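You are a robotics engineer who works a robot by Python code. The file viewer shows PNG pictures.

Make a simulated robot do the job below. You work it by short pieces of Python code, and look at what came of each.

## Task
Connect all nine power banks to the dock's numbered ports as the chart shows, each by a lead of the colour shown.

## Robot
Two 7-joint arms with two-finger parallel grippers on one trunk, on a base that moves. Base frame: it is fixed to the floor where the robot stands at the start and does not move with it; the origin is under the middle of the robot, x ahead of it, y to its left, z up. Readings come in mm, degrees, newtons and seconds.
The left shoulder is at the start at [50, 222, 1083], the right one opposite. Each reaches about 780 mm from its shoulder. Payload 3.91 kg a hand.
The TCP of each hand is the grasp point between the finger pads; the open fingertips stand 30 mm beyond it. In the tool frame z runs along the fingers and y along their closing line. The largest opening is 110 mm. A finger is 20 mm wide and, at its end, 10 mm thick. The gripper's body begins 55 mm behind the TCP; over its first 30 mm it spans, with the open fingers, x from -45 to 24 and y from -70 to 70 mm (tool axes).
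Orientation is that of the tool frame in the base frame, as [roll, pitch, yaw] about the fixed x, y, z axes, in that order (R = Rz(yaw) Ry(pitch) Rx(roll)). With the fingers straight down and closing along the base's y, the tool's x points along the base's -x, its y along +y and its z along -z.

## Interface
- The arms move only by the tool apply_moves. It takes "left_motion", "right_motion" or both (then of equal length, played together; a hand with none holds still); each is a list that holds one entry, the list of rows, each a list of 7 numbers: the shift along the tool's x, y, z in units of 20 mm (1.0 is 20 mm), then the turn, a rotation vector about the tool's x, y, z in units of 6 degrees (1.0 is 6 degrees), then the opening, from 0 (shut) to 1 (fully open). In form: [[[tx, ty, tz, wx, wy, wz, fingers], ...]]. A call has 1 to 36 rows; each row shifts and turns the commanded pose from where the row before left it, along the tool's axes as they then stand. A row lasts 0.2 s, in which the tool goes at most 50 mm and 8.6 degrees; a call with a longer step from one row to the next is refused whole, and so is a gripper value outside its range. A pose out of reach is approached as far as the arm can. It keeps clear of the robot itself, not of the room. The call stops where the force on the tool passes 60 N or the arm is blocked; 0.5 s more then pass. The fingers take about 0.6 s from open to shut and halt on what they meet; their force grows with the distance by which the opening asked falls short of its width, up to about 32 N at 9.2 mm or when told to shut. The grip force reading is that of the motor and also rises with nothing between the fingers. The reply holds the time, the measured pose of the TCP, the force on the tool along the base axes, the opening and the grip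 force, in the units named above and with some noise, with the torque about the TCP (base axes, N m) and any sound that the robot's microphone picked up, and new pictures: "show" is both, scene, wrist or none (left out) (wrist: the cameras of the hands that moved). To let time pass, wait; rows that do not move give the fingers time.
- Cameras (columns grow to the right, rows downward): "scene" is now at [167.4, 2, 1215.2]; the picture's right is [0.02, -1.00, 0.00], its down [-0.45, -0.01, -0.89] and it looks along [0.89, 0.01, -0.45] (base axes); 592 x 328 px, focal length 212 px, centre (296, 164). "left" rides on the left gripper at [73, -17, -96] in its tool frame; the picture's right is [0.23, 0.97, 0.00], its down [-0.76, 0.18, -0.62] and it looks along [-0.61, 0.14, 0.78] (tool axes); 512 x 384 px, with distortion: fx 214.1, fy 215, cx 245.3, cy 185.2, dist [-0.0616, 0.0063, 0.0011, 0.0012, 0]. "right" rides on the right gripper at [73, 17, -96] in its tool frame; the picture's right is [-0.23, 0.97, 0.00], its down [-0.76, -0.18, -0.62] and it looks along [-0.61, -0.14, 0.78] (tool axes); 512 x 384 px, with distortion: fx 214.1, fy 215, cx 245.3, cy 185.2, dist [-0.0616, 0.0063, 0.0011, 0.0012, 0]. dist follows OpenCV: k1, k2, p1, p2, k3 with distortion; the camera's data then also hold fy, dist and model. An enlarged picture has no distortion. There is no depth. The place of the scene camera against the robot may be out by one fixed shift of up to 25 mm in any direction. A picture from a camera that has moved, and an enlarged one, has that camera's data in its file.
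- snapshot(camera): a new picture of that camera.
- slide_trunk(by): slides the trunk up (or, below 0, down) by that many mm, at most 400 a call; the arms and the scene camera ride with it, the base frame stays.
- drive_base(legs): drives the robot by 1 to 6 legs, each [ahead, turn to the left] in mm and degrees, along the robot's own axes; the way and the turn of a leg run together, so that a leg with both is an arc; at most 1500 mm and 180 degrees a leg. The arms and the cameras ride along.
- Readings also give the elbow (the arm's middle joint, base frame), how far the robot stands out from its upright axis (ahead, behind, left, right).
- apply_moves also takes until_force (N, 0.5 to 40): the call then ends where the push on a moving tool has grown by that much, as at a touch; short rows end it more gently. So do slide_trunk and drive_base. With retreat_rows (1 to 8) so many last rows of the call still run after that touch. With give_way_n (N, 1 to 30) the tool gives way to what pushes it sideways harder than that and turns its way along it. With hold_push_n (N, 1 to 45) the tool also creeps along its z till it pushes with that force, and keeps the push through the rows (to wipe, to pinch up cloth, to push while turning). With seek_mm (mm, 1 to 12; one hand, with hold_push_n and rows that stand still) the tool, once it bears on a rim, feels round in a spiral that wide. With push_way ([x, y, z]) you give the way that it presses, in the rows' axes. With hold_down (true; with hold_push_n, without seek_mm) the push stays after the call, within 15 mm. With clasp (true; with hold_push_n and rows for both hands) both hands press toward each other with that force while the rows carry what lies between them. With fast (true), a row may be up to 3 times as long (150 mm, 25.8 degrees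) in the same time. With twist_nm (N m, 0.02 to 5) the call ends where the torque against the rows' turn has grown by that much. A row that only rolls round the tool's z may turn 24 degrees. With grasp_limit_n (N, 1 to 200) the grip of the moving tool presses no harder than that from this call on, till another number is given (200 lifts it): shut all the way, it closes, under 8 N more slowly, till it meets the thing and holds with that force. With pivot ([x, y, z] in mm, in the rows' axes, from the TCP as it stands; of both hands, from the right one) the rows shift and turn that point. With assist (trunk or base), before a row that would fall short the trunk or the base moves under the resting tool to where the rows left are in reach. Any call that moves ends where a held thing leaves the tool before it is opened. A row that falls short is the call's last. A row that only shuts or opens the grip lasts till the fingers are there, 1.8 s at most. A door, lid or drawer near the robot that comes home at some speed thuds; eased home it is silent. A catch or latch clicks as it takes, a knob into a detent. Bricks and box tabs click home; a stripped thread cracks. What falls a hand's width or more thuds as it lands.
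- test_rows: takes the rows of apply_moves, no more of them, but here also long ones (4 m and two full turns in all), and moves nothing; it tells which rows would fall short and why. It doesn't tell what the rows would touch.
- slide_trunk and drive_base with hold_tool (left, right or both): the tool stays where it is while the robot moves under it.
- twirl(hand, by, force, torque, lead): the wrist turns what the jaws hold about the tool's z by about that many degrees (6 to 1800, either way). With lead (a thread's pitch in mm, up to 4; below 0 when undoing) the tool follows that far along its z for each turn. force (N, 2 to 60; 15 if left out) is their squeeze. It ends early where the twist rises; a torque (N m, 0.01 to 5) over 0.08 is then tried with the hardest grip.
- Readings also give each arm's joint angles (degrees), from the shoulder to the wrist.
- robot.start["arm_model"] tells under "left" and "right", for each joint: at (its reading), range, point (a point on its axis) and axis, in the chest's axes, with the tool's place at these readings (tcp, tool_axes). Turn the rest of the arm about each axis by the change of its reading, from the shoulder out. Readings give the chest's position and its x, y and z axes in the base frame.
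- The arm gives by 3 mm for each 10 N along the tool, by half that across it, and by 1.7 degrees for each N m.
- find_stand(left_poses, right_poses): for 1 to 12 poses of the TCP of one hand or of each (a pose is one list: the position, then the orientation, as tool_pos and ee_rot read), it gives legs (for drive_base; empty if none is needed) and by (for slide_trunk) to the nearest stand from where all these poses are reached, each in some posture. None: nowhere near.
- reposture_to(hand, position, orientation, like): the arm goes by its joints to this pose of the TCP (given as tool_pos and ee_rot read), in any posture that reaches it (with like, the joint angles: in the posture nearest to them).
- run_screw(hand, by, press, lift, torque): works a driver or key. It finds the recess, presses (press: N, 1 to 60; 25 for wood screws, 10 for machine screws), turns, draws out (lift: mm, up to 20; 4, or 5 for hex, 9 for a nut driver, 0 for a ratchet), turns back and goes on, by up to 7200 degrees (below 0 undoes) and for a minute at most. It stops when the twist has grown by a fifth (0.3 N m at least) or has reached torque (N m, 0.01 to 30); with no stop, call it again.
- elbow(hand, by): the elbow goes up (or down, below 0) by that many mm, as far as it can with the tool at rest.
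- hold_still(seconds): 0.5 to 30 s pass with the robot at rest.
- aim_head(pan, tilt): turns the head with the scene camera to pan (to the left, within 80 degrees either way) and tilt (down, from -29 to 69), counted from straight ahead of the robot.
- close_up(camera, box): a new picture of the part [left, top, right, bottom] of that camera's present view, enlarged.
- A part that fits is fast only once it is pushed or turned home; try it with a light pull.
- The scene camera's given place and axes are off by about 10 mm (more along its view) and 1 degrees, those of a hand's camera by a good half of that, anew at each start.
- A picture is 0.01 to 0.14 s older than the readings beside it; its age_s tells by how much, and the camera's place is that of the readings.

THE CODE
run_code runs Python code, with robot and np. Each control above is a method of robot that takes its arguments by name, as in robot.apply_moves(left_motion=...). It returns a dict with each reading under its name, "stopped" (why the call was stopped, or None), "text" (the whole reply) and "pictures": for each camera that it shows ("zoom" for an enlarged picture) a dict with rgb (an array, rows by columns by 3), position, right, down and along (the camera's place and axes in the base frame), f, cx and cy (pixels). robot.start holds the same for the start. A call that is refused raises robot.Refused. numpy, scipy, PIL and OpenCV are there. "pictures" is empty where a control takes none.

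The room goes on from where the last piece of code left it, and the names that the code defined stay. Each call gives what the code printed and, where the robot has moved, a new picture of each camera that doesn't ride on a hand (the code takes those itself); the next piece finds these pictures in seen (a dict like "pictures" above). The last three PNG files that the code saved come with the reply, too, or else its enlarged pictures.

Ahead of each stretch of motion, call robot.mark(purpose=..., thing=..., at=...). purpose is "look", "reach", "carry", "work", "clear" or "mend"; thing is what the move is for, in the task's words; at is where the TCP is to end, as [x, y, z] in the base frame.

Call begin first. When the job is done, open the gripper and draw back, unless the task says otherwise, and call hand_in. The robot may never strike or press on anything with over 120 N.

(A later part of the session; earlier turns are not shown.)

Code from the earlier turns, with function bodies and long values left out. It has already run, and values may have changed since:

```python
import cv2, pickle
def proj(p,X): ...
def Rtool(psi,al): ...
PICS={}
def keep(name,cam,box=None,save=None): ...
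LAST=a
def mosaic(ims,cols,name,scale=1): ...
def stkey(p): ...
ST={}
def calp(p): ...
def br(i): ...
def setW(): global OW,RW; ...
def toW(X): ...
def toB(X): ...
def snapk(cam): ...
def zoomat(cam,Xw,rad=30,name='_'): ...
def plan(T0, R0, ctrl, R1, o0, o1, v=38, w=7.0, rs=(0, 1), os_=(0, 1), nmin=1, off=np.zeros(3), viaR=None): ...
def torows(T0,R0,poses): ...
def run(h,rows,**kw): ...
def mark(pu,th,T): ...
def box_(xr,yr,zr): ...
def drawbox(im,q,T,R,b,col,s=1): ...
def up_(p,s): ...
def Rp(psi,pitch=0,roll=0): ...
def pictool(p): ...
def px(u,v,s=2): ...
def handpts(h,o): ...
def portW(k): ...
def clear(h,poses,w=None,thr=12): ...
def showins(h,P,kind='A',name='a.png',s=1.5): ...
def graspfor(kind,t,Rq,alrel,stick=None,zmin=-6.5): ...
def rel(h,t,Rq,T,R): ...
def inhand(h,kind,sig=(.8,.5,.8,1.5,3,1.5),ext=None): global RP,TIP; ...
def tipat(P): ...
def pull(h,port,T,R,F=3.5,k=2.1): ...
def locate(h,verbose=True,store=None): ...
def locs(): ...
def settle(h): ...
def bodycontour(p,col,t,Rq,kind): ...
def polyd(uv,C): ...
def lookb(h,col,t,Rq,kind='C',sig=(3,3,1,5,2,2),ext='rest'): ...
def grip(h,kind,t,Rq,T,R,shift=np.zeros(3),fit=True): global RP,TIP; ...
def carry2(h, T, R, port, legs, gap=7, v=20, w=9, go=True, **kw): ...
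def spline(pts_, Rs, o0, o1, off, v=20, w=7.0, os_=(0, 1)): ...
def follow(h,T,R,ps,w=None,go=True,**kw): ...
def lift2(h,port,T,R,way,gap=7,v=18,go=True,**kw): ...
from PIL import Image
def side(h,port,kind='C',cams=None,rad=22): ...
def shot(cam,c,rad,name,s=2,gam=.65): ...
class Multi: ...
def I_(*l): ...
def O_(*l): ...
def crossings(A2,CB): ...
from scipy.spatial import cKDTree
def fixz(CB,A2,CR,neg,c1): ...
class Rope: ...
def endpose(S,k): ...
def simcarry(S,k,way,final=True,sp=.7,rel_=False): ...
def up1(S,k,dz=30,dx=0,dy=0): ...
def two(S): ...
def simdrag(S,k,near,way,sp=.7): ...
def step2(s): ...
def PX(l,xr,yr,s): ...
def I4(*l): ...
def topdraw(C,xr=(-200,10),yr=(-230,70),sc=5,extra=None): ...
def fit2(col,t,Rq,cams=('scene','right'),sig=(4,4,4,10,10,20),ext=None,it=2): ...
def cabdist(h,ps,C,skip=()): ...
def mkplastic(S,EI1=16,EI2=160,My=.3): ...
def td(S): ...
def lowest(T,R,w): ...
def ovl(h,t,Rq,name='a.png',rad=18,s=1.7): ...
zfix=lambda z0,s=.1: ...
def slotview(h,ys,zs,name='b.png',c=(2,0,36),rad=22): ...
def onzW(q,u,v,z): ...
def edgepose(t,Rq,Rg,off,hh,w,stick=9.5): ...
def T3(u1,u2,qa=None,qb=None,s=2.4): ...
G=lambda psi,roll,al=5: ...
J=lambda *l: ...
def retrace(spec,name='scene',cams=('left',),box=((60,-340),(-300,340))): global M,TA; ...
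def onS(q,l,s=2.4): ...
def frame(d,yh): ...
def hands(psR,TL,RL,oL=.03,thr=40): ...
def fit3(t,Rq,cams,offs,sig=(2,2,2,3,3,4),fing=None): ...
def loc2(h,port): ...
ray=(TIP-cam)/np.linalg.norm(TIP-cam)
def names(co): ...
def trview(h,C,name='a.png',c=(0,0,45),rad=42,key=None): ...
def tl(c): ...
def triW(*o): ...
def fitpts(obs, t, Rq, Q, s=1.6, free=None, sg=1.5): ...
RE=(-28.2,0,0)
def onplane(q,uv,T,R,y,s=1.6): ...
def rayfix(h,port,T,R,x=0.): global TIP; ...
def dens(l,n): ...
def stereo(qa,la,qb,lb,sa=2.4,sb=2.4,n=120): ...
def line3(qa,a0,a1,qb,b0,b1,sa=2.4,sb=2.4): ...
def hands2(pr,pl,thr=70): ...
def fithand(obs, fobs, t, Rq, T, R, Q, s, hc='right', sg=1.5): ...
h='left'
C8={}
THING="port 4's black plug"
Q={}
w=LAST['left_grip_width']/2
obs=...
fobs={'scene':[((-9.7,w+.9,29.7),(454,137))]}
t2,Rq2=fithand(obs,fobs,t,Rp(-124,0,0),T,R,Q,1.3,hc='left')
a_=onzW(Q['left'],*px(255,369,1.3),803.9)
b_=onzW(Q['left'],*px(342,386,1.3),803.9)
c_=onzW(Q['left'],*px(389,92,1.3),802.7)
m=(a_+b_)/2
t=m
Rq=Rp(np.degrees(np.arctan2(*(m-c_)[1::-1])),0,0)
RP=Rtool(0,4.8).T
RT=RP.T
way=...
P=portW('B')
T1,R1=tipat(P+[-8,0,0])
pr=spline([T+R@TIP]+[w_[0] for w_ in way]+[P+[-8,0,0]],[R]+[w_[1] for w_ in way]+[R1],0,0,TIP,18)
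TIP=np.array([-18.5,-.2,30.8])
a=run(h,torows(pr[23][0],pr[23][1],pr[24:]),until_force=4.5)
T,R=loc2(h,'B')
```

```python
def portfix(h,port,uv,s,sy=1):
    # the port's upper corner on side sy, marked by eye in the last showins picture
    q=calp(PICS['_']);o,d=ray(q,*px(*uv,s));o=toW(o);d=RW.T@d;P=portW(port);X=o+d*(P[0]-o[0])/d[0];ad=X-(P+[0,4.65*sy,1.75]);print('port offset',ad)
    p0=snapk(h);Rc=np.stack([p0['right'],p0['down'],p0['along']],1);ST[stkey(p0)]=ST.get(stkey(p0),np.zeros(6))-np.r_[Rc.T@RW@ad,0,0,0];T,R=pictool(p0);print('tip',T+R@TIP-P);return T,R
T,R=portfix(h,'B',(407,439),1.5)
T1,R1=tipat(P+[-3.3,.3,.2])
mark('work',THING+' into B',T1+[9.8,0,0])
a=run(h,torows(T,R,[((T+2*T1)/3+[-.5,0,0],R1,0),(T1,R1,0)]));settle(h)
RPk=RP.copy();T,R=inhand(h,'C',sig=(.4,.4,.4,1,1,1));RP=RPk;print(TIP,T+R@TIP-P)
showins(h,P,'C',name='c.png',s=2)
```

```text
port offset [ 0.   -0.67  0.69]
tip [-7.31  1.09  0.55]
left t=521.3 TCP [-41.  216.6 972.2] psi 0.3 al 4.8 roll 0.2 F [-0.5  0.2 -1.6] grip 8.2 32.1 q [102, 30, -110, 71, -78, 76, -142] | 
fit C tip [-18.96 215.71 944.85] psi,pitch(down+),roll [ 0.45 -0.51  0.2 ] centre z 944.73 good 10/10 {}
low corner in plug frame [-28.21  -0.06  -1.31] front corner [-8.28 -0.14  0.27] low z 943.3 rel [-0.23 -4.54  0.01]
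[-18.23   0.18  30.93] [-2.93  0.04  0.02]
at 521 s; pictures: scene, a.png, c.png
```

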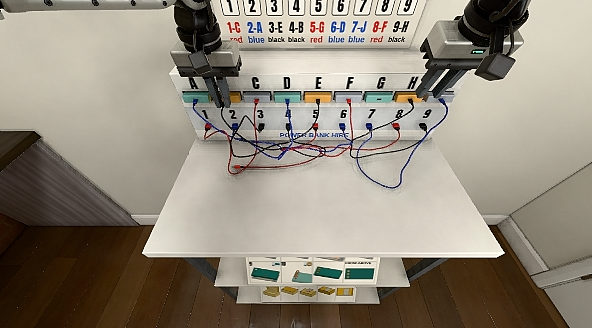

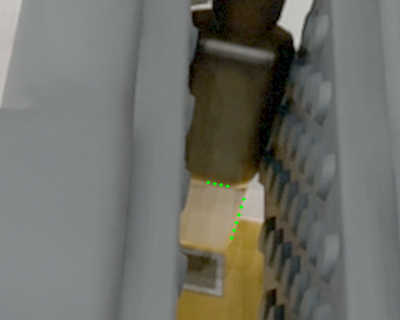

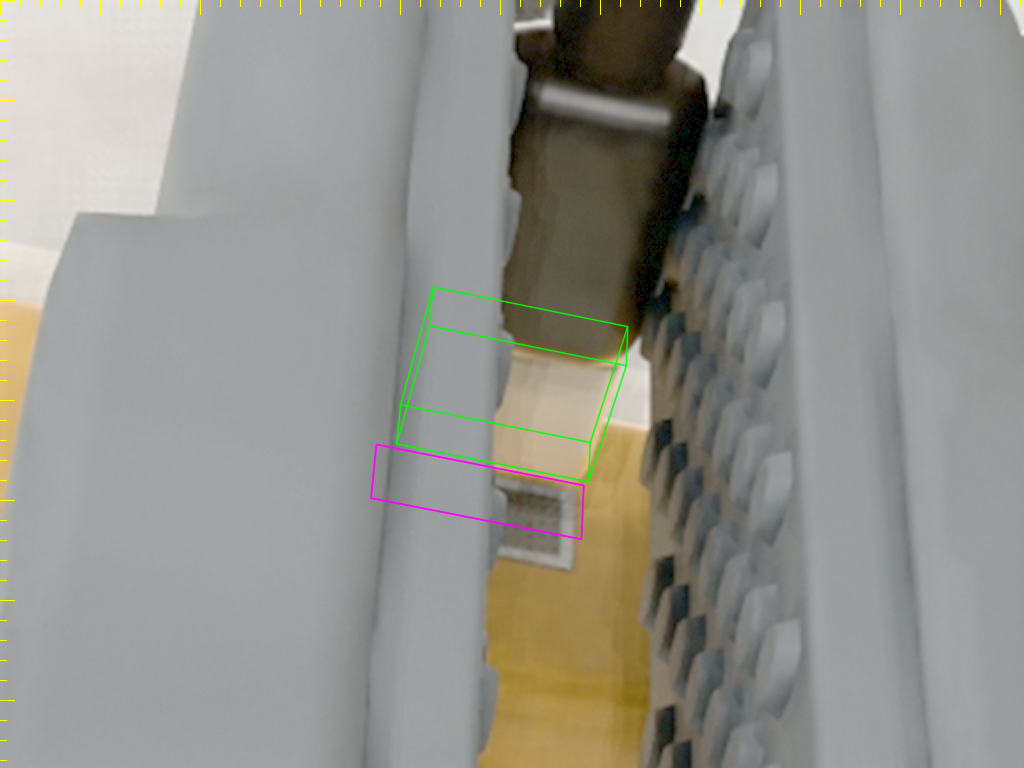

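```python
T,R=portfix(h,'B',(560,556),2)
locs();p=zoomat('scene',T+R@[8,0,28],16);q=calp(p);im=br(up_(p,1.8));raw=im.copy();w=LAST['left_grip_width']/2
for sg in(1,-1): drawbox(im,q,T,R,box_((-10,10),(sg*(w+.9),sg*(w+10.9)),(10,30)),(255,0,255),1.8)
drawbox(im,q,T+R@TIP,R@RP,box_((-28.2,-21.2),(-2.3,2.3),(-2.3,2.3)),(255,255,0),1.8)
Image.fromarray(im).save('a.png')
o,d_=ray(calp(snapk(h)),256,192);dr=toW(calp(snapk(h))['position']);dr=(T+R@TIP-dr);dr/=dr[0];print(dr,(proj(q,toB(T+R@[8,0,28]+dr))-proj(q,toB(T+R@[8,0,28])))*1.8)
```

```text
port offset [-0.   -0.94  1.25]
tip [-2.93  0.97 -1.23]
scene corr [ 0.    0.1   0.03 -0.   -0.    0.  ] 1
[ 1.    0.17 -1.12] [[4.41 5.02]]
at 521 s; pictures: a.png
```

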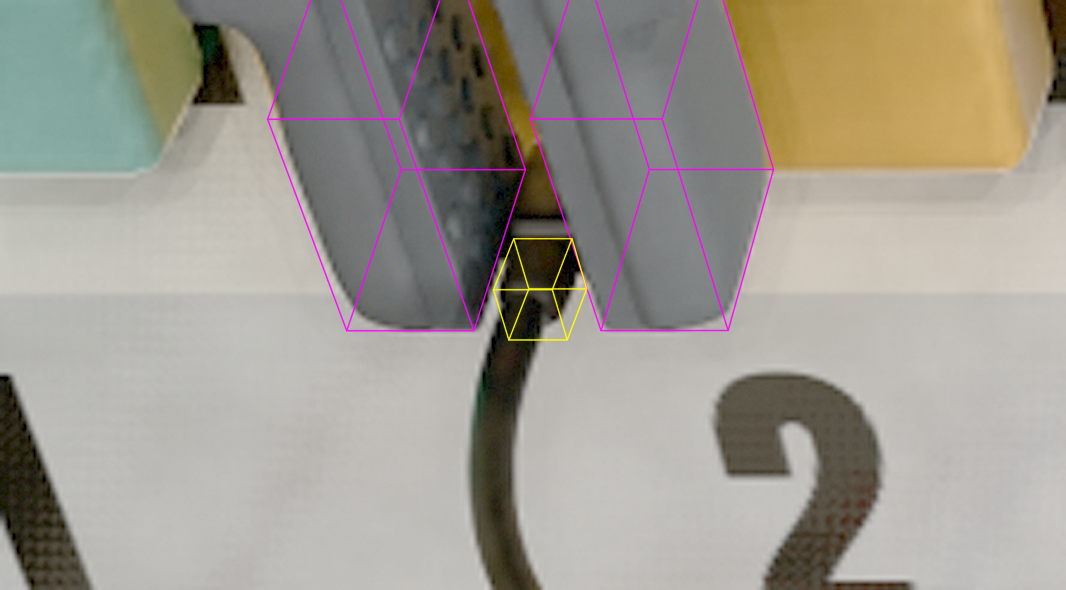

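```python
dy,dz=-.8,.7
a=run(h,torows(T,R,[(T+[1.2,dy,dz],R,0),(T+[3,dy,dz],R,0),(T+[5,dy,dz],R,0),(T+[7.2,dy,dz],R,0)]),until_force=5);settle(h)
T,R=pictool(snapk(h));print(T+R@TIP-P)
showins(h,P,'C',name='c.png',s=2)
```

```text
left t=522.5 TCP [-34.6 215.9 972.9] psi 0.3 al 4.8 roll 0.2 F [-3.2 -0.3 -0.2] grip 8.2 31.9 q [102, 29, -110, 68, -78, 77, -143] | 
[ 1.53 -1.24  0.19]
at 522 s; pictures: scene, c.png
```

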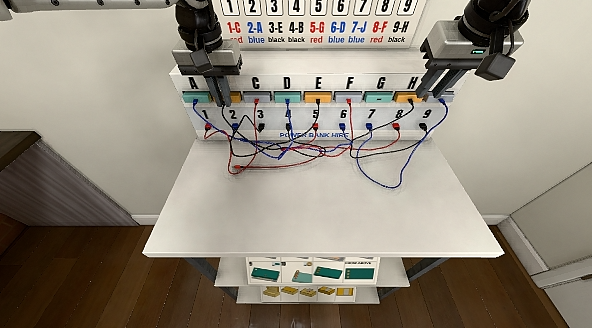

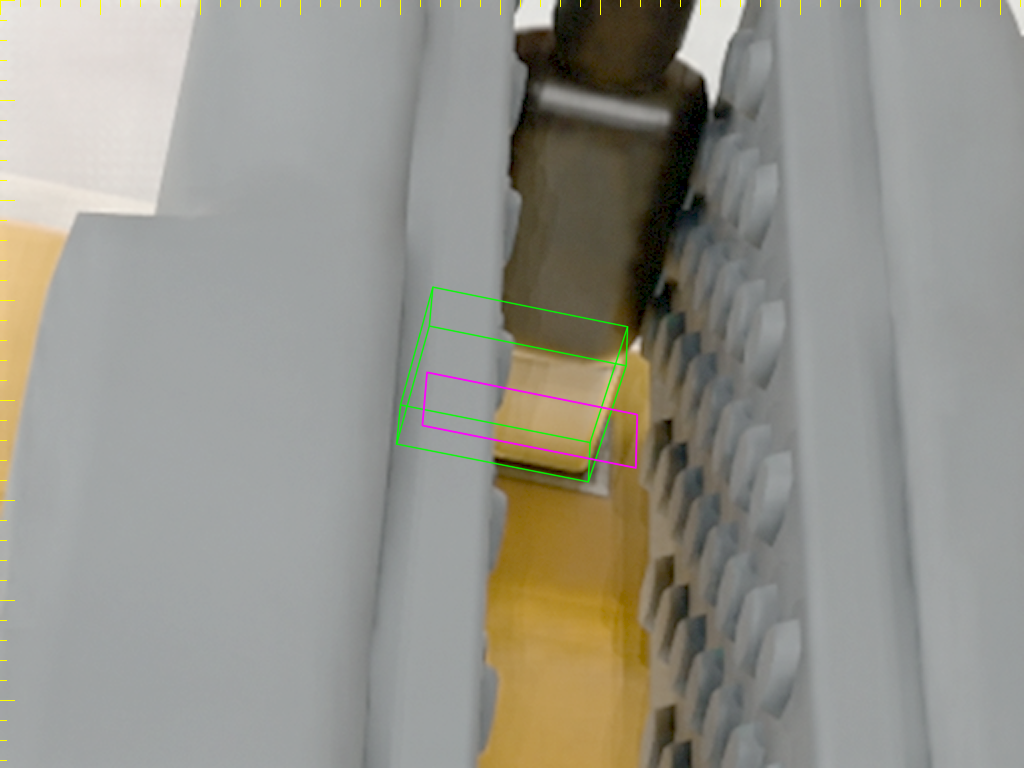

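```python
L=9.2
a=run(h,torows(T,R,[(T+[L*(i+1)/4,0,0],R,0) for i in range(4)]),until_force=13);ok='snap' in a['text']
T,R=pictool(snapk(h));print(T+R@TIP-P,ok)
if ok: T,R=pull(h,'B',T,R,F=3,k=2.0)
showins(h,P,'C',name='c.png',s=1.3)
locs();qs=calp(shot('scene',(-125,90,850),105,'a.png',s=2.4))
Image.fromarray(br(up_(snapk('left'),2))).save('b.png')
```

```text
left t=523.6 TCP [-28.7 215.3 972.9] psi 0.1 al 4.3 roll -0.2 F [-10.6   0.5   2. ] grip 8.2 31.9 q [101, 27, -110, 65, -77, 78, -145] | 
    ['heard: snap']
[ 7.97 -0.51  0.06] True
left t=524.2 TCP [-29.3 215.4 972.7] psi 0.2 al 5.3 roll -0.3 F [ 4.2 -0.8 -2.8] grip 8.2 32.1 q [103, 28, -112, 67, -76, 76, -144] | 
moved [-1.48 -0.73 -0.97] tip [ 7.06 -1.29 -0.51]
scene corr [ 0.1   0.01 -0.04  0.    0.    0.  ] 1
at 524 s; pictures: scene, c.png, a.png, b.png
```

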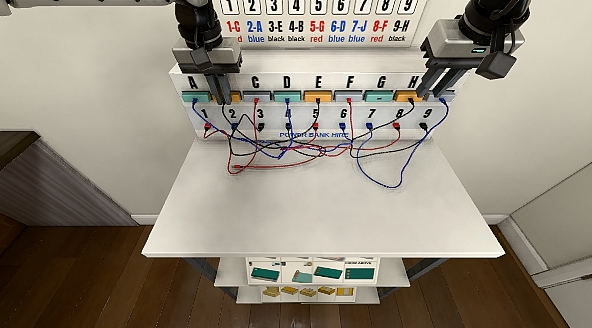

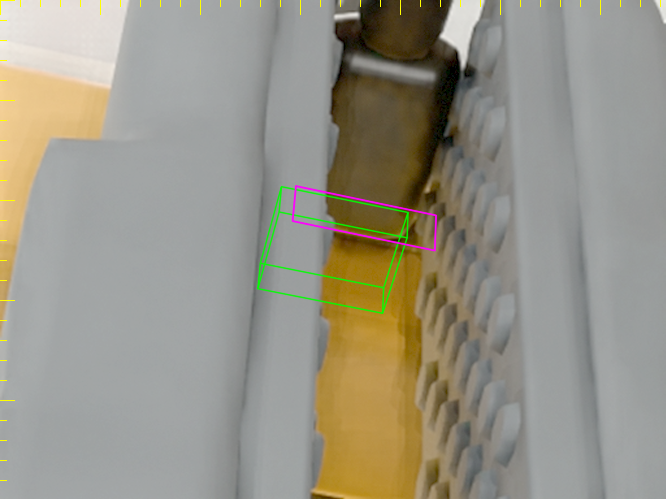

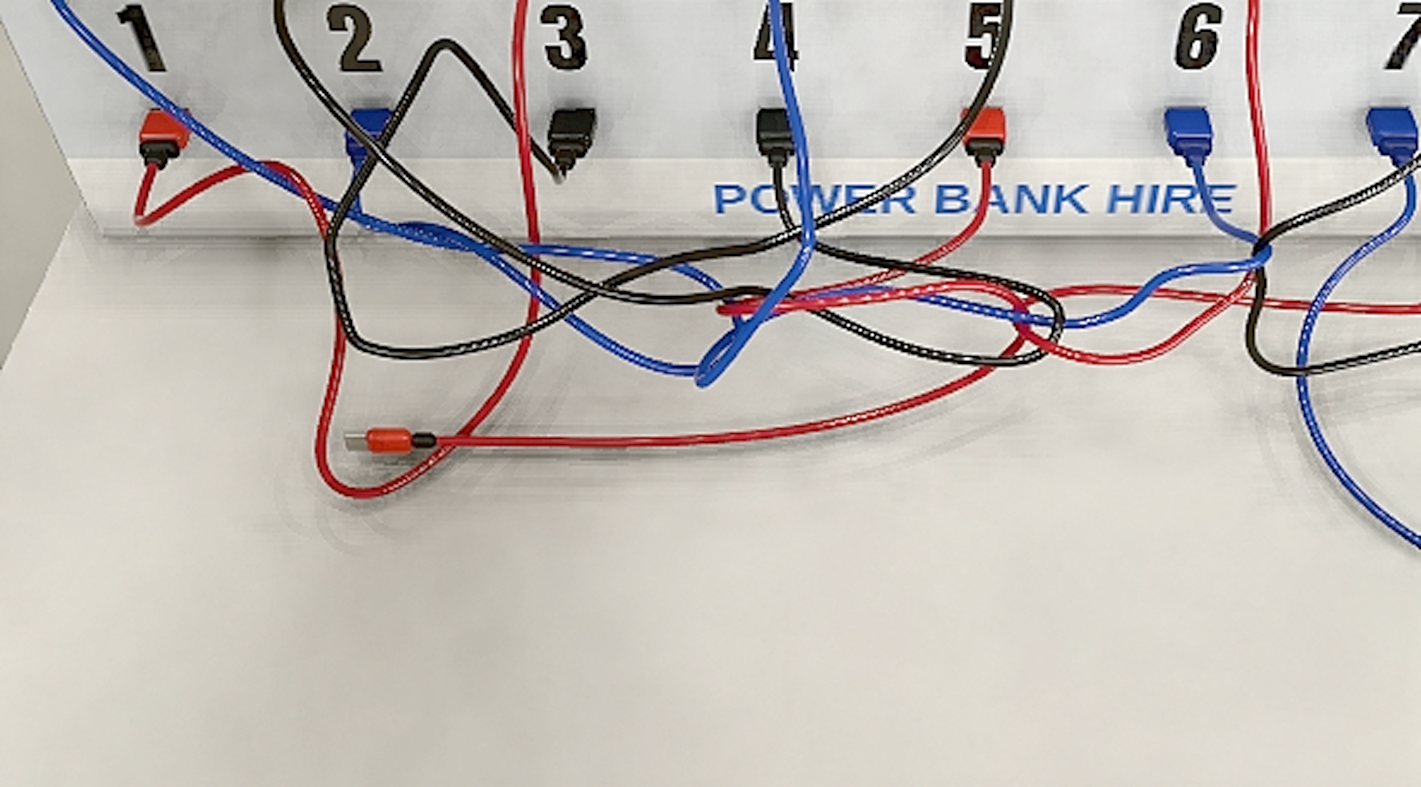

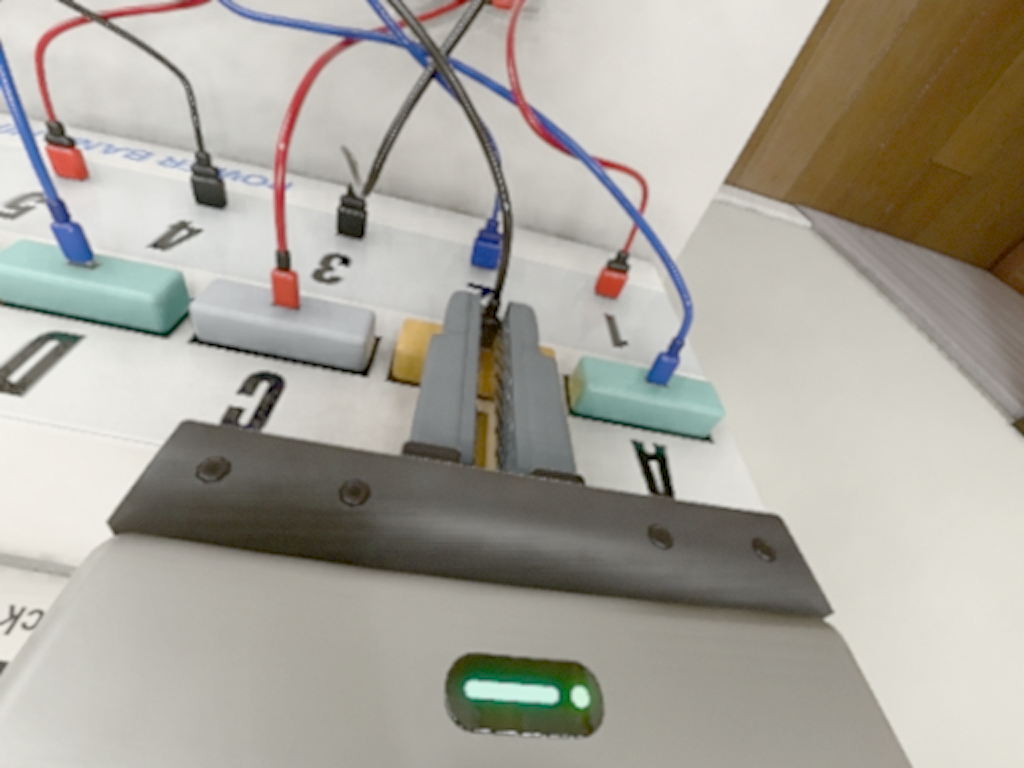

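```python
T,R=pictool(snapk(h))
pre=[(T+[1.3,0,0],R,.16),(T-R[:,2]*7+[0,0,0],R,.19),(T-R[:,2]*24+[-2,0,0],R,.19)]
Tw,Rw=np.array([-205,140,975.]),Rtool(88,-16)
pl=pre+plan(pre[-1][0],R,[pre[-1][0]+[-25,0,22],np.array([-160,190,1010]),Tw],Rw,.19,.14,v=26,w=7.5,rs=(.1,1))
mark('clear',THING,pl[5][0]);a=follow(h,T,R,pl[:6])
shot('scene',(-70,200,900),100,'c.png',s=1.8)
```

```text
clearance {('fing', 'banks'): (-0.1, 0), ('fing', 'B'): (2.2, 0)} of 6
left t=525.9 TCP [ -56.9  214.3 1006.3] psi 6.0 al 4.0 roll -1.0 F [-1.1  0.3 -0.2] grip 20.1 0.0 q [107, 32, -111, 75, -75, 80, -134] |
at 526 s; pictures: scene, c.png
```

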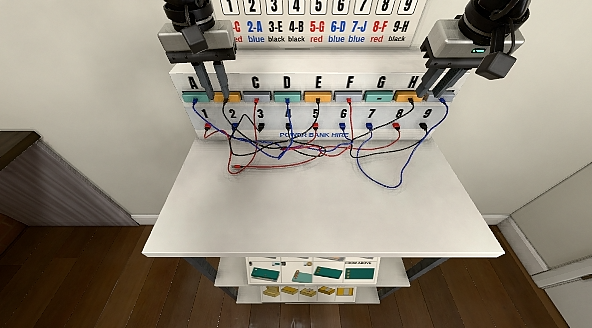

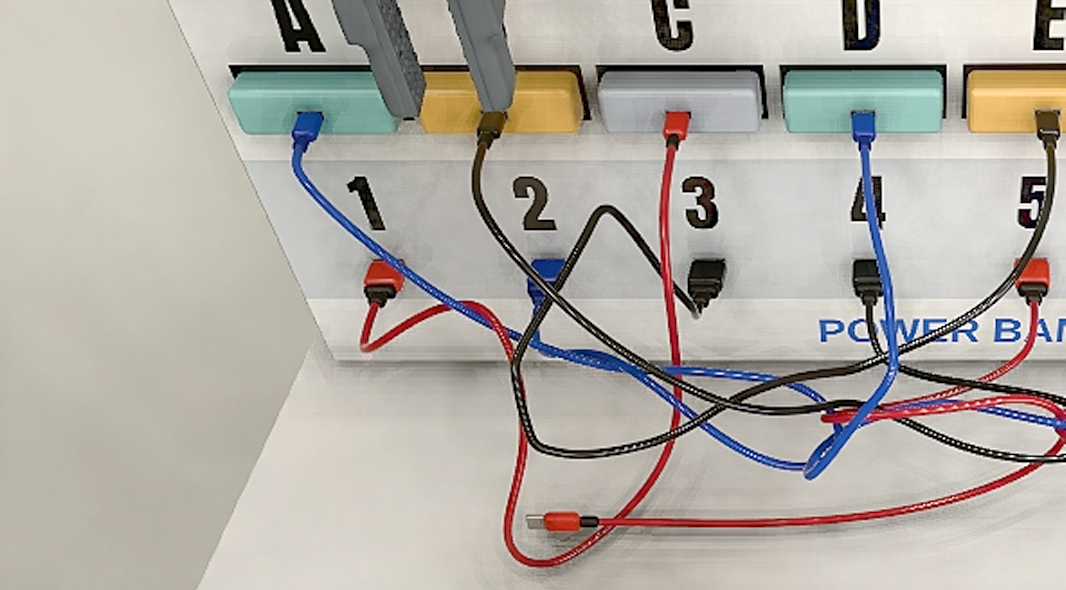

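```python
THING="port 5's red lead"
mark('reach',THING,Tw);a=follow(h,pl[5][0],pl[5][1],pl[6:])
locs();T,R=locate(h)
qs=calp(shot('scene',(-125,90,860),105,'a.png',s=2.4))
ql=calp(keep('_','left',[0,0,300,225]));Image.fromarray(br(up_(PICS['_'],2.4))).save('b.png')
```

```text
clearance {} of 13
left t=529.0 TCP [-206.4  143.7  976.5] psi 88.1 al -15.7 roll 0.2 F [0.  0.4 0.2] grip 15.7 0.0 q [113, 44, -118, 113, -70, 60, -32] | 
scene corr [-0.05  0.18  0.07 -0.   -0.    0.  ] 1
locate left [] corr [0. 0. 0. 0. 0. 0.] res 0.0 TCP [-207.46  141.83  976.75]
at 529 s; pictures: scene, a.png, b.png
```

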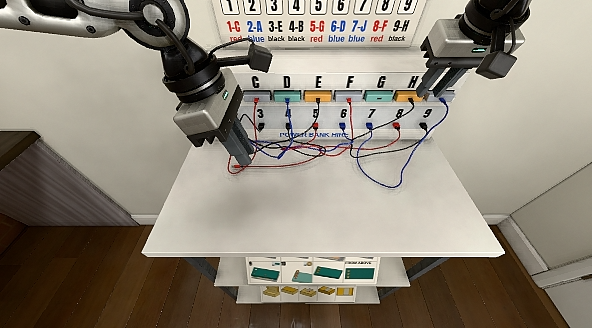

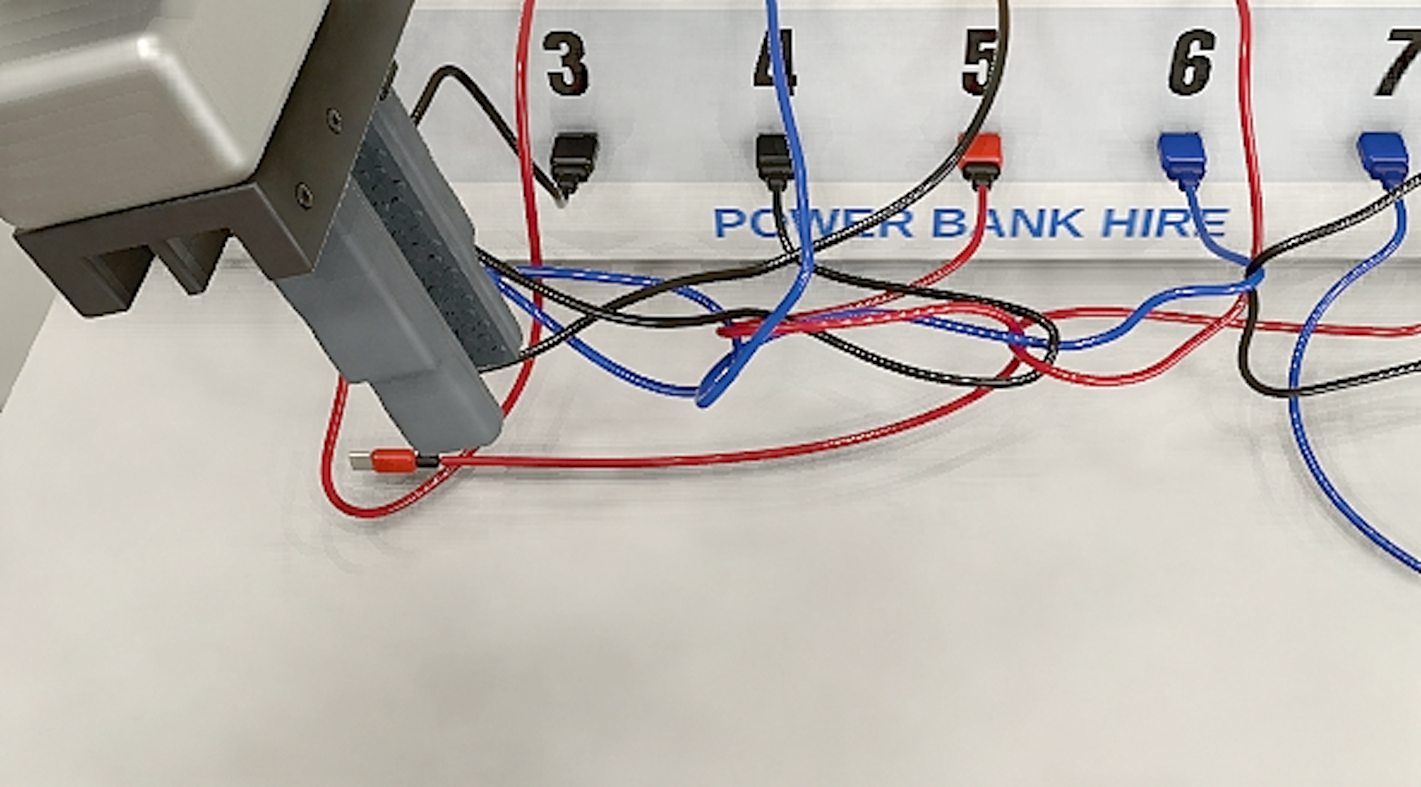

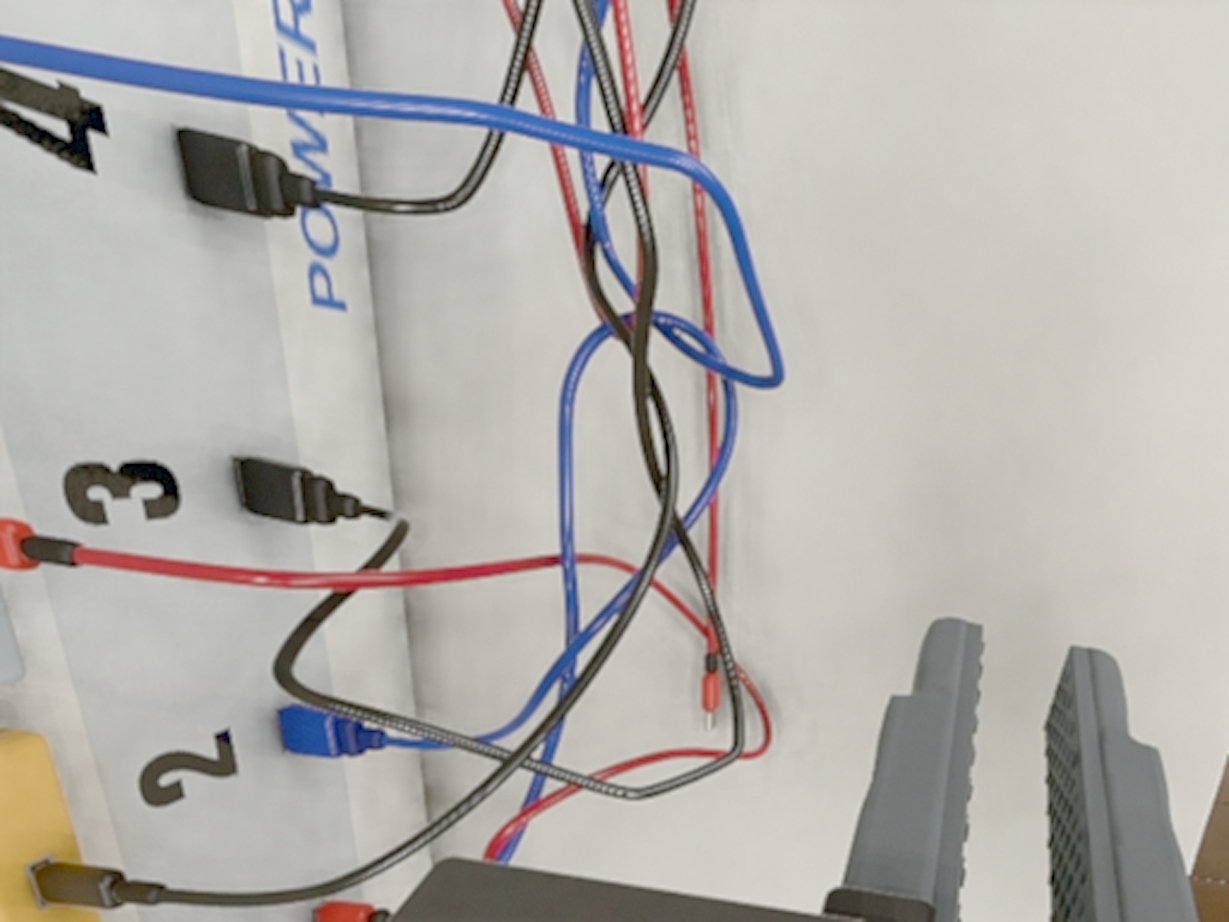

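```python
q0=calp(zoomat('scene',np.array([-125,90,850.]),105))
C9={}
C9['K1']=stereo(q0,[445,45,400,105,365,170,333,235,338,300,360,347,420,355,500,338,580,300,660,265,760,245,830,220,900,183],ql,[280,675,320,700,420,727,520,762,640,797,738,750,733,670,700,570,660,480,640,380,650,260,625,150,580,0],n=60)
C9['K3']=stereo(q0,[280,20,320,90,400,172,480,230,560,280,640,298,720,295],ql,[160,895,300,893,420,840,540,735,630,600,672,490,660,400,625,330],n=40)
C9['B1a']=stereo(qs,[490,280,540,322,600,365,660,388,700,390],ql,[575,655,640,580,700,505,730,430,728,380],n=25)
C9['B2c']=stereo(qs,[772,20,790,120,803,200,805,270,770,330,730,380,705,402],ql,[0,50,200,85,450,110,600,140,690,165,735,240,765,320,778,380],n=40)
R1c=stereo(qs,[440,462,560,462,700,460,800,450,900,428,970,398],ql,[712,652,712,500,710,380,704,260,690,120,672,0],n=40)
for k in C9: print(k,np.round(C9[k][::4]).astype(int).tolist())
print(np.round(R1c[::3]).astype(int).tolist())
tR,e=triW((qs,*px(350,460,2.4)),(ql,*px(709,728,2.4)));rR,e2=triW((qs,*px(440,462,2.4)),(ql,*px(712,652,2.4)));print(tR,e,rR,e2)
ims=[br(up_(zoomat(c_,(tR+rR)/2,20),1.3)) for c_ in('scene','left')];mosaic(ims,2,'a.png')
```

```text
err [0.4 0.8 6.1] len 267.0
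err [0.5 0.7 1.3] len 170.0
err [0.2 0.4 0.5] len 75.0
err [0.3 0.6 0.8] len 145.0
err [0.3 0.8 1.4] len 182.0
K1 [[-103, 155, 963], [-113, 164, 954], [-114, 176, 937], [-119, 187, 922], [-128, 192, 909], [-138, 190, 894], [-141, 179, 882], [-136, 162, 880], [-130, 146, 882], [-124, 129, 887], [-119, 113, 893], [-118, 95, 899], [-123, 77, 908], [-122, 60, 913], [-116, 45, 918]]
K3 [[-61, 213, 941], [-78, 204, 936], [-91, 193, 930], [-101, 180, 923], [-107, 169, 916], [-113, 156, 909], [-117, 143, 900], [-121, 129, 893], [-122, 114, 888], [-116, 98, 881]]
B1a [[-104, 156, 888], [-111, 146, 883], [-116, 137, 877], [-122, 127, 873], [-126, 116, 869], [-129, 104, 866], [-127, 92, 864]]
B2c [[-61, 70, 950], [-74, 67, 944], [-93, 64, 944], [-107, 62, 941], [-118, 60, 934], [-131, 58, 930], [-137, 60, 920], [-139, 65, 908], [-141, 73, 896], [-142, 82, 883]]
[[-112, 183, 812], [-111, 170, 812], [-110, 157, 811], [-109, 143, 809], [-108, 129, 808], [-107, 115, 807], [-106, 101, 806], [-105, 87, 807], [-104, 73, 808], [-103, 59, 809], [-102, 45, 812], [-101, 32, 816], [-100, 19, 822], [-100, 7, 830]]
[-112.4   212.96  813.67] [0.9, 0.9] [-111.82  183.33  812.1 ] [0.7, 0.7]
at 529 s; pictures: a.png
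```

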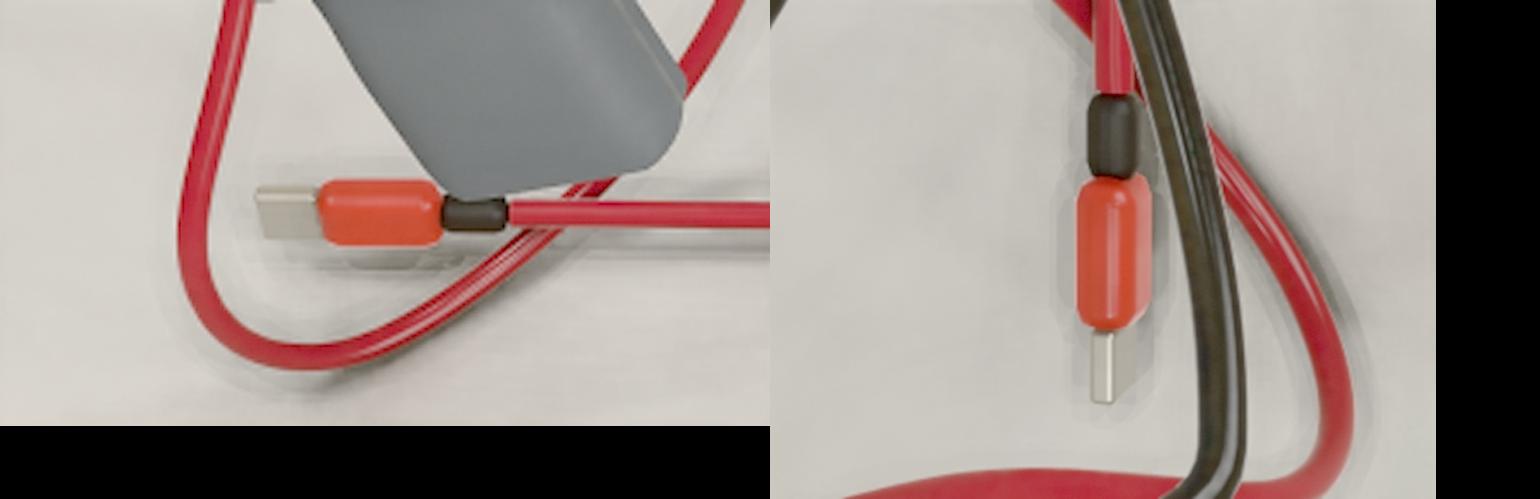

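```python
C9['K3b']=stereo(qs,[770,316,810,335,860,357,910,372,950,381],ql,[590,250,600,195,645,115,675,50,692,0],n=25)
C9['R1m']=stereo(qs,[740,330,800,328,860,320,920,310,950,306],ql,[635,320,642,220,635,120,622,0],n=25)
for k in('K3b','R1m'): print(k,np.round(C9[k][::3]).astype(int).tolist())
TR,RR=locate('right');print(TR)
shot('scene',(-105,10,835),40,'a.png',s=2.2)
Image.fromarray(br(up_(snapk('right'),2))).save('b.png')
```

```text
err [0.2 0.4 3.4] len 74.0
err [0.2 1.3 6.8] len 65.0
K3b [[-93, 70, 862], [-88, 65, 853], [-86, 59, 846], [-87, 51, 842], [-91, 44, 841], [-96, 37, 843], [-102, 29, 846], [-106, 22, 847], [-109, 15, 848]]
R1m [[-105, 81, 868], [-107, 73, 869], [-107, 64, 870], [-108, 56, 872], [-107, 48, 873], [-107, 40, 874], [-106, 32, 875], [-105, 24, 877], [-102, 18, 873]]
locate right ['G'] corr [ 0.08  0.04 -0.02 -0.    0.    0.  ] res 0.0 TCP [ -88.47 -207.45 1021.91]
[ -88.47 -207.45 1021.91]
at 529 s; pictures: a.png, b.png
```

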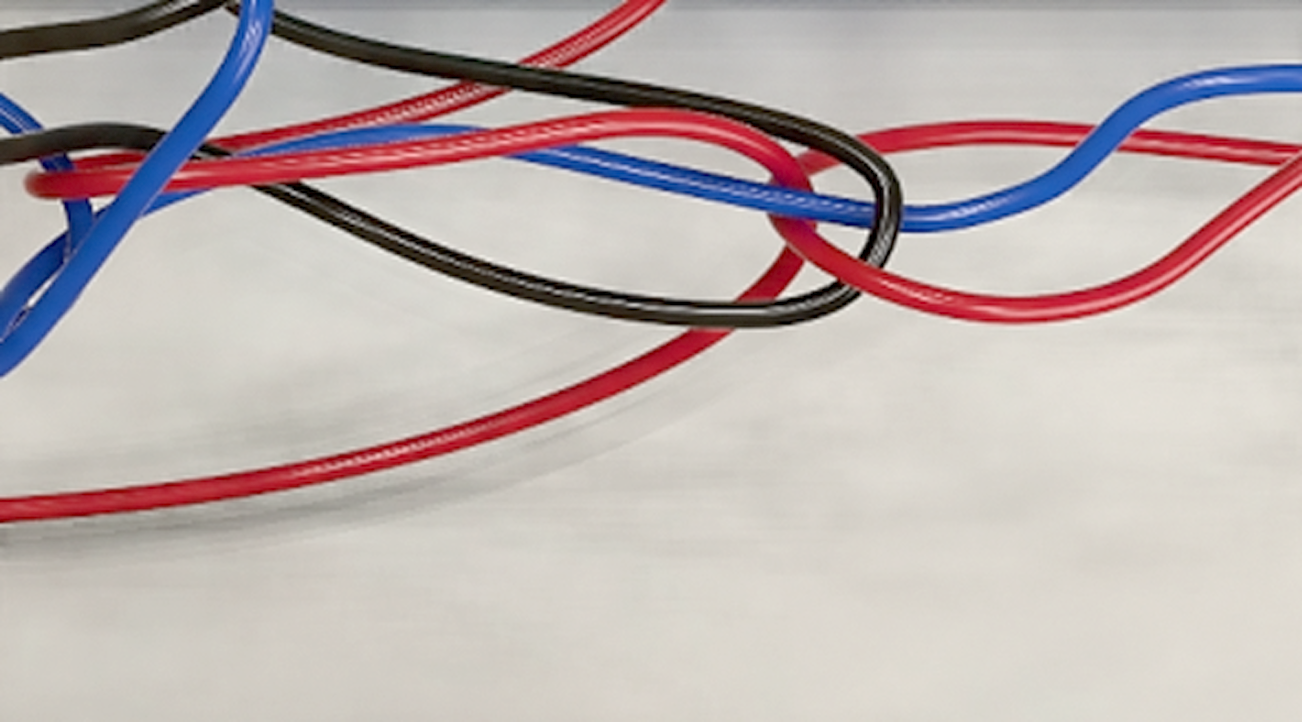

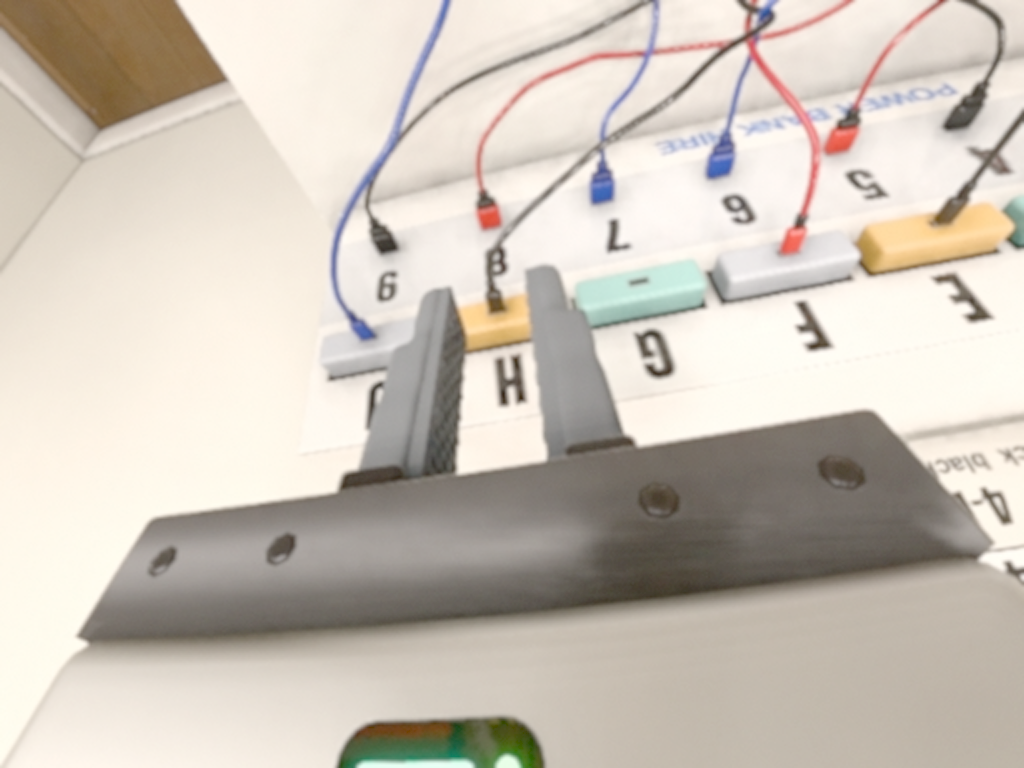

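```python
def poly(l,n=50):
    l=np.array(l,float);return np.array([np.interp(np.linspace(0,len(l)-1,n),range(len(l)),v) for v in l.T]).T
C9['K1c']=poly([(-45,0,945),(-70,3,940),(-95,18,928),(-116,45,918)]);C9['R3c']=poly([(-45,-72,945),(-65,-72,935),(-85,-73,905),(-100,-70,875),(-120,-45,858),(-115,-15,852)])
C9['K2c']=poly([(-45,-216,945),(-70,-205,935),(-90,-140,905),(-100,-72,880)]);C9['K3b2']=poly([(-109,15,848),(-113,0,850),(-112,-15,855),(-105,-22,868)])
OFF=np.array([0,0,25.])
for Y,ro,al in[(32,-46,12),(32,-50,20),(26,-52,10),(38,-44,15),(32,-48,2)]:
    i=np.argmin(abs(R1c[:,1]-Y));Pp=R1c[i]+[0,0,-1.5];dd=R1c[i-2]-R1c[i+2];pit=np.degrees(np.arctan2(-dd[2],dd[1]))
    Rg=Rp(94,pit,ro)@Rtool(0,al);Tg=Pp-Rg@OFF;print('---',Y,ro,al,Pp,round(pit),Rg[:,2])
    cabdist(h,[(Tg-Rg[:,2]*s_,Rg,.1) for s_ in(0,10,25,50)],C9);clear(h,[(Tg,Rg,.1)],thr=20)
    p1=plan(T,R,[np.array([-235,80,950]),Tg-Rg[:,2]*80,Tg],Rg,.14,.1,v=40,w=8)
    p2=spline([Pp,Pp+[-28,-5,14],(-160,0,855),(-172,-28,852)],[Rg,Rp(112,pit+3,ro+8)@Rtool(0,al),Rp(170,32,-5)@Rtool(0,al),Rp(222,20,ro+90)@Rtool(0,al)],0,0,OFF)
    cabdist(h,p2[2:],C9);print(len(p1),len(p2),robot.test_rows(left_motion=[torows(T,R,p1[1::2]+p1[-1:]+p2[1::2]+p2[-1:])])['text'][:300])
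```

```text
--- 32 -46 12 [-101.01   31.51  814.66] 21 [ 0.71 -0.   -0.71]
cables {('body', 'K1'): (3.3, 0), ('body', 'B2c'): (1.0, 0), ('body', 'K1c'): (5.6, 0), ('fing', 'K3b'): (1.4, 0)}
clearance {('fing', 'table'): (-0.5, 0)} of 1
cables {('body', 'B2c'): (7.1, 0)}
8 18 every row is in reach
--- 32 -50 20 [-101.01   31.51  814.66] 21 [ 0.71  0.15 -0.69]
cables {('body', 'B2c'): (3.7, 0), ('fing', 'K3b'): (1.1, 0), ('fing', 'K3b2'): (6.7, 1)}
clearance {('fing', 'table'): (-0.2, 0)} of 1
cables {}
9 18 every row is in reach
--- 26 -52 10 [-100.7    27.07  816.47] 23 [ 0.78 -0.03 -0.63]
cables {('body', 'B2c'): (1.5, 0), ('fing', 'K3b'): (1.8, 0), ('fing', 'K3b2'): (8.3, 1)}
clearance {('body', 'table'): (18.8, 0), ('fing', 'table'): (0.2, 0)} of 1
cables {}
9 18 every row is in reach
--- 38 -44 15 [-101.31   36.09  813.  ] 18 [ 0.67  0.08 -0.74]
cables {('body', 'K1'): (1.2, 0), ('body', 'B2c'): (1.2, 1), ('body', 'K1c'): (3.7, 0), ('fing', 'K3b'): (1.5, 0)}
clearance {('fing', 'table'): (-1.2, 0)} of 1
cables {('body', 'B2c'): (2.5, 0)}
8 19 every row is in reach
--- 32 -48 2 [-101.01   31.51  814.66] 21 [ 0.76 -0.16 -0.64]
cables {('body', 'K1'): (6.1, 0), ('body', 'B2c'): (1.9, 1), ('body', 'K1c'): (8.7, 0), ('fing', 'K3b'): (2.1, 0)}
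clearance {('body', 'table'): (18.6, 0), ('fing', 'table'): (-1.6, 0)} of 1
cables {}
8 18 every row is in reach
at 529 s; pictures: scene
```

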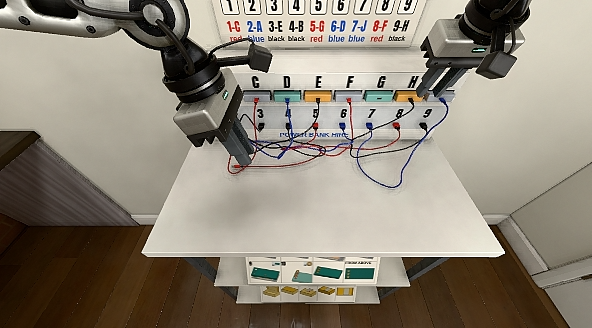

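```python
CA=np.concatenate(list(C9.values()));trA=cKDTree(CA);HP=np.concatenate(list(handpts('left',.1).values()));res=[]
for i in range(26,38):
  Pp=R1c[i]+[0,0,-1.5];dd=R1c[i-2]-R1c[i+2];pit=np.degrees(np.arctan2(-dd[2],dd[1]))
  for ro in range(-72,-40,3):
    for al in range(-10,35,5):
     for dp in(0,-10):
      Rg=Rp(94,pit+dp,ro)@Rtool(0,al);Tg=Pp-Rg@OFF;X=HP@Rg.T+Tg;dz=X[:,2].min()-799.8;dc=trA.query(X)[0].min()-1.75
      res.append((min(dz+1,dc),round(dz,1),round(dc,1),i,round(Pp[1]),ro,al,round(pit+dp)))
res.sort(reverse=True)
for r_ in res[:14]: print(np.round(r_,1))
print(np.round(R1c[24:],1).tolist())
```

```text
[  0.9   6.9   0.9  37.   15.  -54.   30.   33. ]
[  0.9   6.7   0.9  37.   15.  -57.   25.   23. ]
[  0.8   3.    0.8  37.   15.  -72.   30.   23. ]
[  0.8   1.9   0.8  35.   23.  -57.   25.   26. ]
[  0.8   6.2   0.8  36.   19.  -48.   30.   20. ]
[  0.8   7.2   0.8  37.   15.  -57.   30.   23. ]
[  0.7   1.7   0.7  35.   23.  -48.   10.   26. ]
[  0.7   0.6   0.7  35.   23.  -69.   25.   26. ]
[  0.6   5.1   0.6  36.   19.  -48.   25.   30. ]
[  0.6   3.    0.6  35.   23.  -54.   30.   16. ]
[  0.6   0.6   0.6  35.   23.  -66.   20.   26. ]
[  0.6   3.1   0.6  35.   23.  -48.   15.   16. ]
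[  0.5   1.7   0.5  35.   23.  -51.   15.   26. ]
[  0.5   3.7   0.5  35.   23.  -45.   25.   26. ]
[[-104.3, 72.9, 807.7], [-103.9, 68.4, 808.1], [-103.5, 63.8, 808.6], [-103.1, 59.4, 809.1], [-102.8, 54.3, 810.2], [-102.4, 49.9, 810.9], [-102.1, 45.0, 812.1], [-101.6, 40.8, 813.0], [-101.3, 36.1, 814.5], [-101.0, 31.5, 816.2], [-100.7, 27.1, 818.0], [-100.4, 22.8, 820.0], [-100.1, 18.6, 822.1], [-99.9, 14.6, 824.5], [-99.8, 10.3, 827.5], [-99.6, 6.7, 830.3]]
at 529 s; pictures: none, as the robot has not moved
```

```python
i=36;Pp=R1c[i]+[0,0,-1.5];ro,al=-60,20
Rg=Rp(94,26,ro)@Rtool(0,al);Tg=Pp-Rg@OFF;print(Pp,Rg[:,2])
cabdist(h,[(Tg-Rg[:,2]*s_,Rg,.1) for s_ in(0,10,25,50)],C9);clear(h,[(Tg,Rg,.1)],thr=25)
T1=Tg-Rg[:,2]*38
p1=plan(T,R,[np.array([-250,95,950]),Tg-Rg[:,2]*110,T1],Rg,.14,.11,v=24,w=6,rs=(0,.8));cabdist(h,p1,C9);clear(h,p1,thr=25)
def sweep(Pp,Rg):
    return spline([Pp,Pp+[-26,-2,10],(-150,-4,848),(-162,-30,846)],[Rg,Rp(114,28,ro+8)@Rtool(0,al),Rp(175,38,-12)@Rtool(0,al),Rp(232,16,ro+90)@Rtool(0,al)],0,0,OFF)
p2=sweep(Pp,Rg);cabdist(h,p2[2:],C9);hands2([(TR,RR,.2)],p2)
print(len(p1),len(p2),robot.test_rows(left_motion=[torows(T,R,p1[1::2]+p1[-1:]+[(Tg,Rg,.1)]+p2[1::2]+p2[-1:])])['text'][:300])
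Te,Re,_=p2[-1];Pe=Te+Re@OFF;t1=Pe+Rp(232)@[185,0,0];t1[2]=802;Tr,Rr,_=graspfor('C',t1,Rp(232,10,0),15);print(t1);hands([(Tr+[0,0,z_],Rr,.17) for z_ in(0,30,60)],Te,Re,thr=50)
```

```text
[-100.13   18.6   820.61] [ 0.8   0.16 -0.57]
cables {('fing', 'K3b'): (1.0, 2), ('fing', 'K3b2'): (0.5, 2)}
clearance {('body', 'table'): (16.3, 0), ('fing', 'table'): (4.1, 0)} of 1
cables {('fing', 'K3b2'): (7.1, 16)}
clearance {} of 17
cables {}
hand gap [121, 114, 107, 102, 93, 78, 65, 61, 68, 80, 90, 105, 119, 128, 135, 139, 142, 145, 149]
17 19 every row is in reach
[-275.9  -175.78  802.  ]
hands {('cam', 'body'): (27.4, 0), ('cam', 'hous'): (35.0, 0), ('cam', 'fing'): (46.8, 0), ('cam', 'wrist'): (40.3, 1)}
at 529 s; pictures: scene
```

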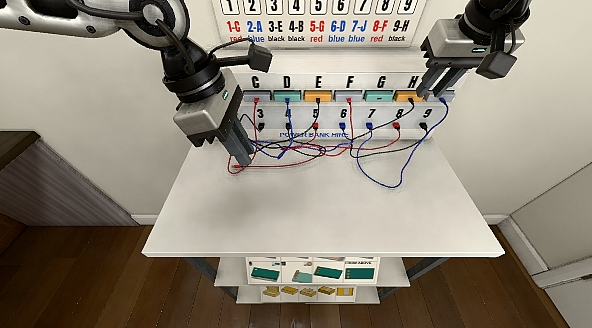

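```python
T1=Tg-Rg[:,2]*10+[-30,-5,4]
p1=plan(T,R,[np.array([-255,95,950]),T1+[-65,-8,28],T1],Rg,.14,.11,v=24,w=6,rs=(0,.8));cabdist(h,p1,C9)
ql0=ql
mark('reach',THING,Tg);a=follow(h,T,R,p1);locs();T,R=locate(h)
p=zoomat(h,Pp+[0,10,10],42);q1=calp(p);im=br(up_(p,2.2))
for k,C_,c_ in(('R',R1c,(0,255,0)),('K',C9['K3b'],(255,255,0)),('K2',C9['K3b2'],(0,255,255))):
    for u,v in proj(q1,toB(C_))*2.2: cv2.circle(im,(int(u),int(v)),2,c_,-1)
Image.fromarray(im).save('a.png');shot('scene',Pp,60,'b.png',s=1.8)
```

```text
cables {}
clearance {} of 17
left t=532.9 TCP [-160.5    8.3  844.7] psi 130.8 al -23.8 roll -51.0 F [-0.6  0.9  0.4] grip 12.0 0.0 q [90, -8, -131, 99, -143, 86, 67] | 
scene corr [ 0.01  0.19  0.05 -0.   -0.    0.  ] 1
locate left [] corr [0. 0. 0. 0. 0. 0.] res 0.0 TCP [-161.43    7.01  844.84]
at 533 s; pictures: scene, a.png, b.png
```

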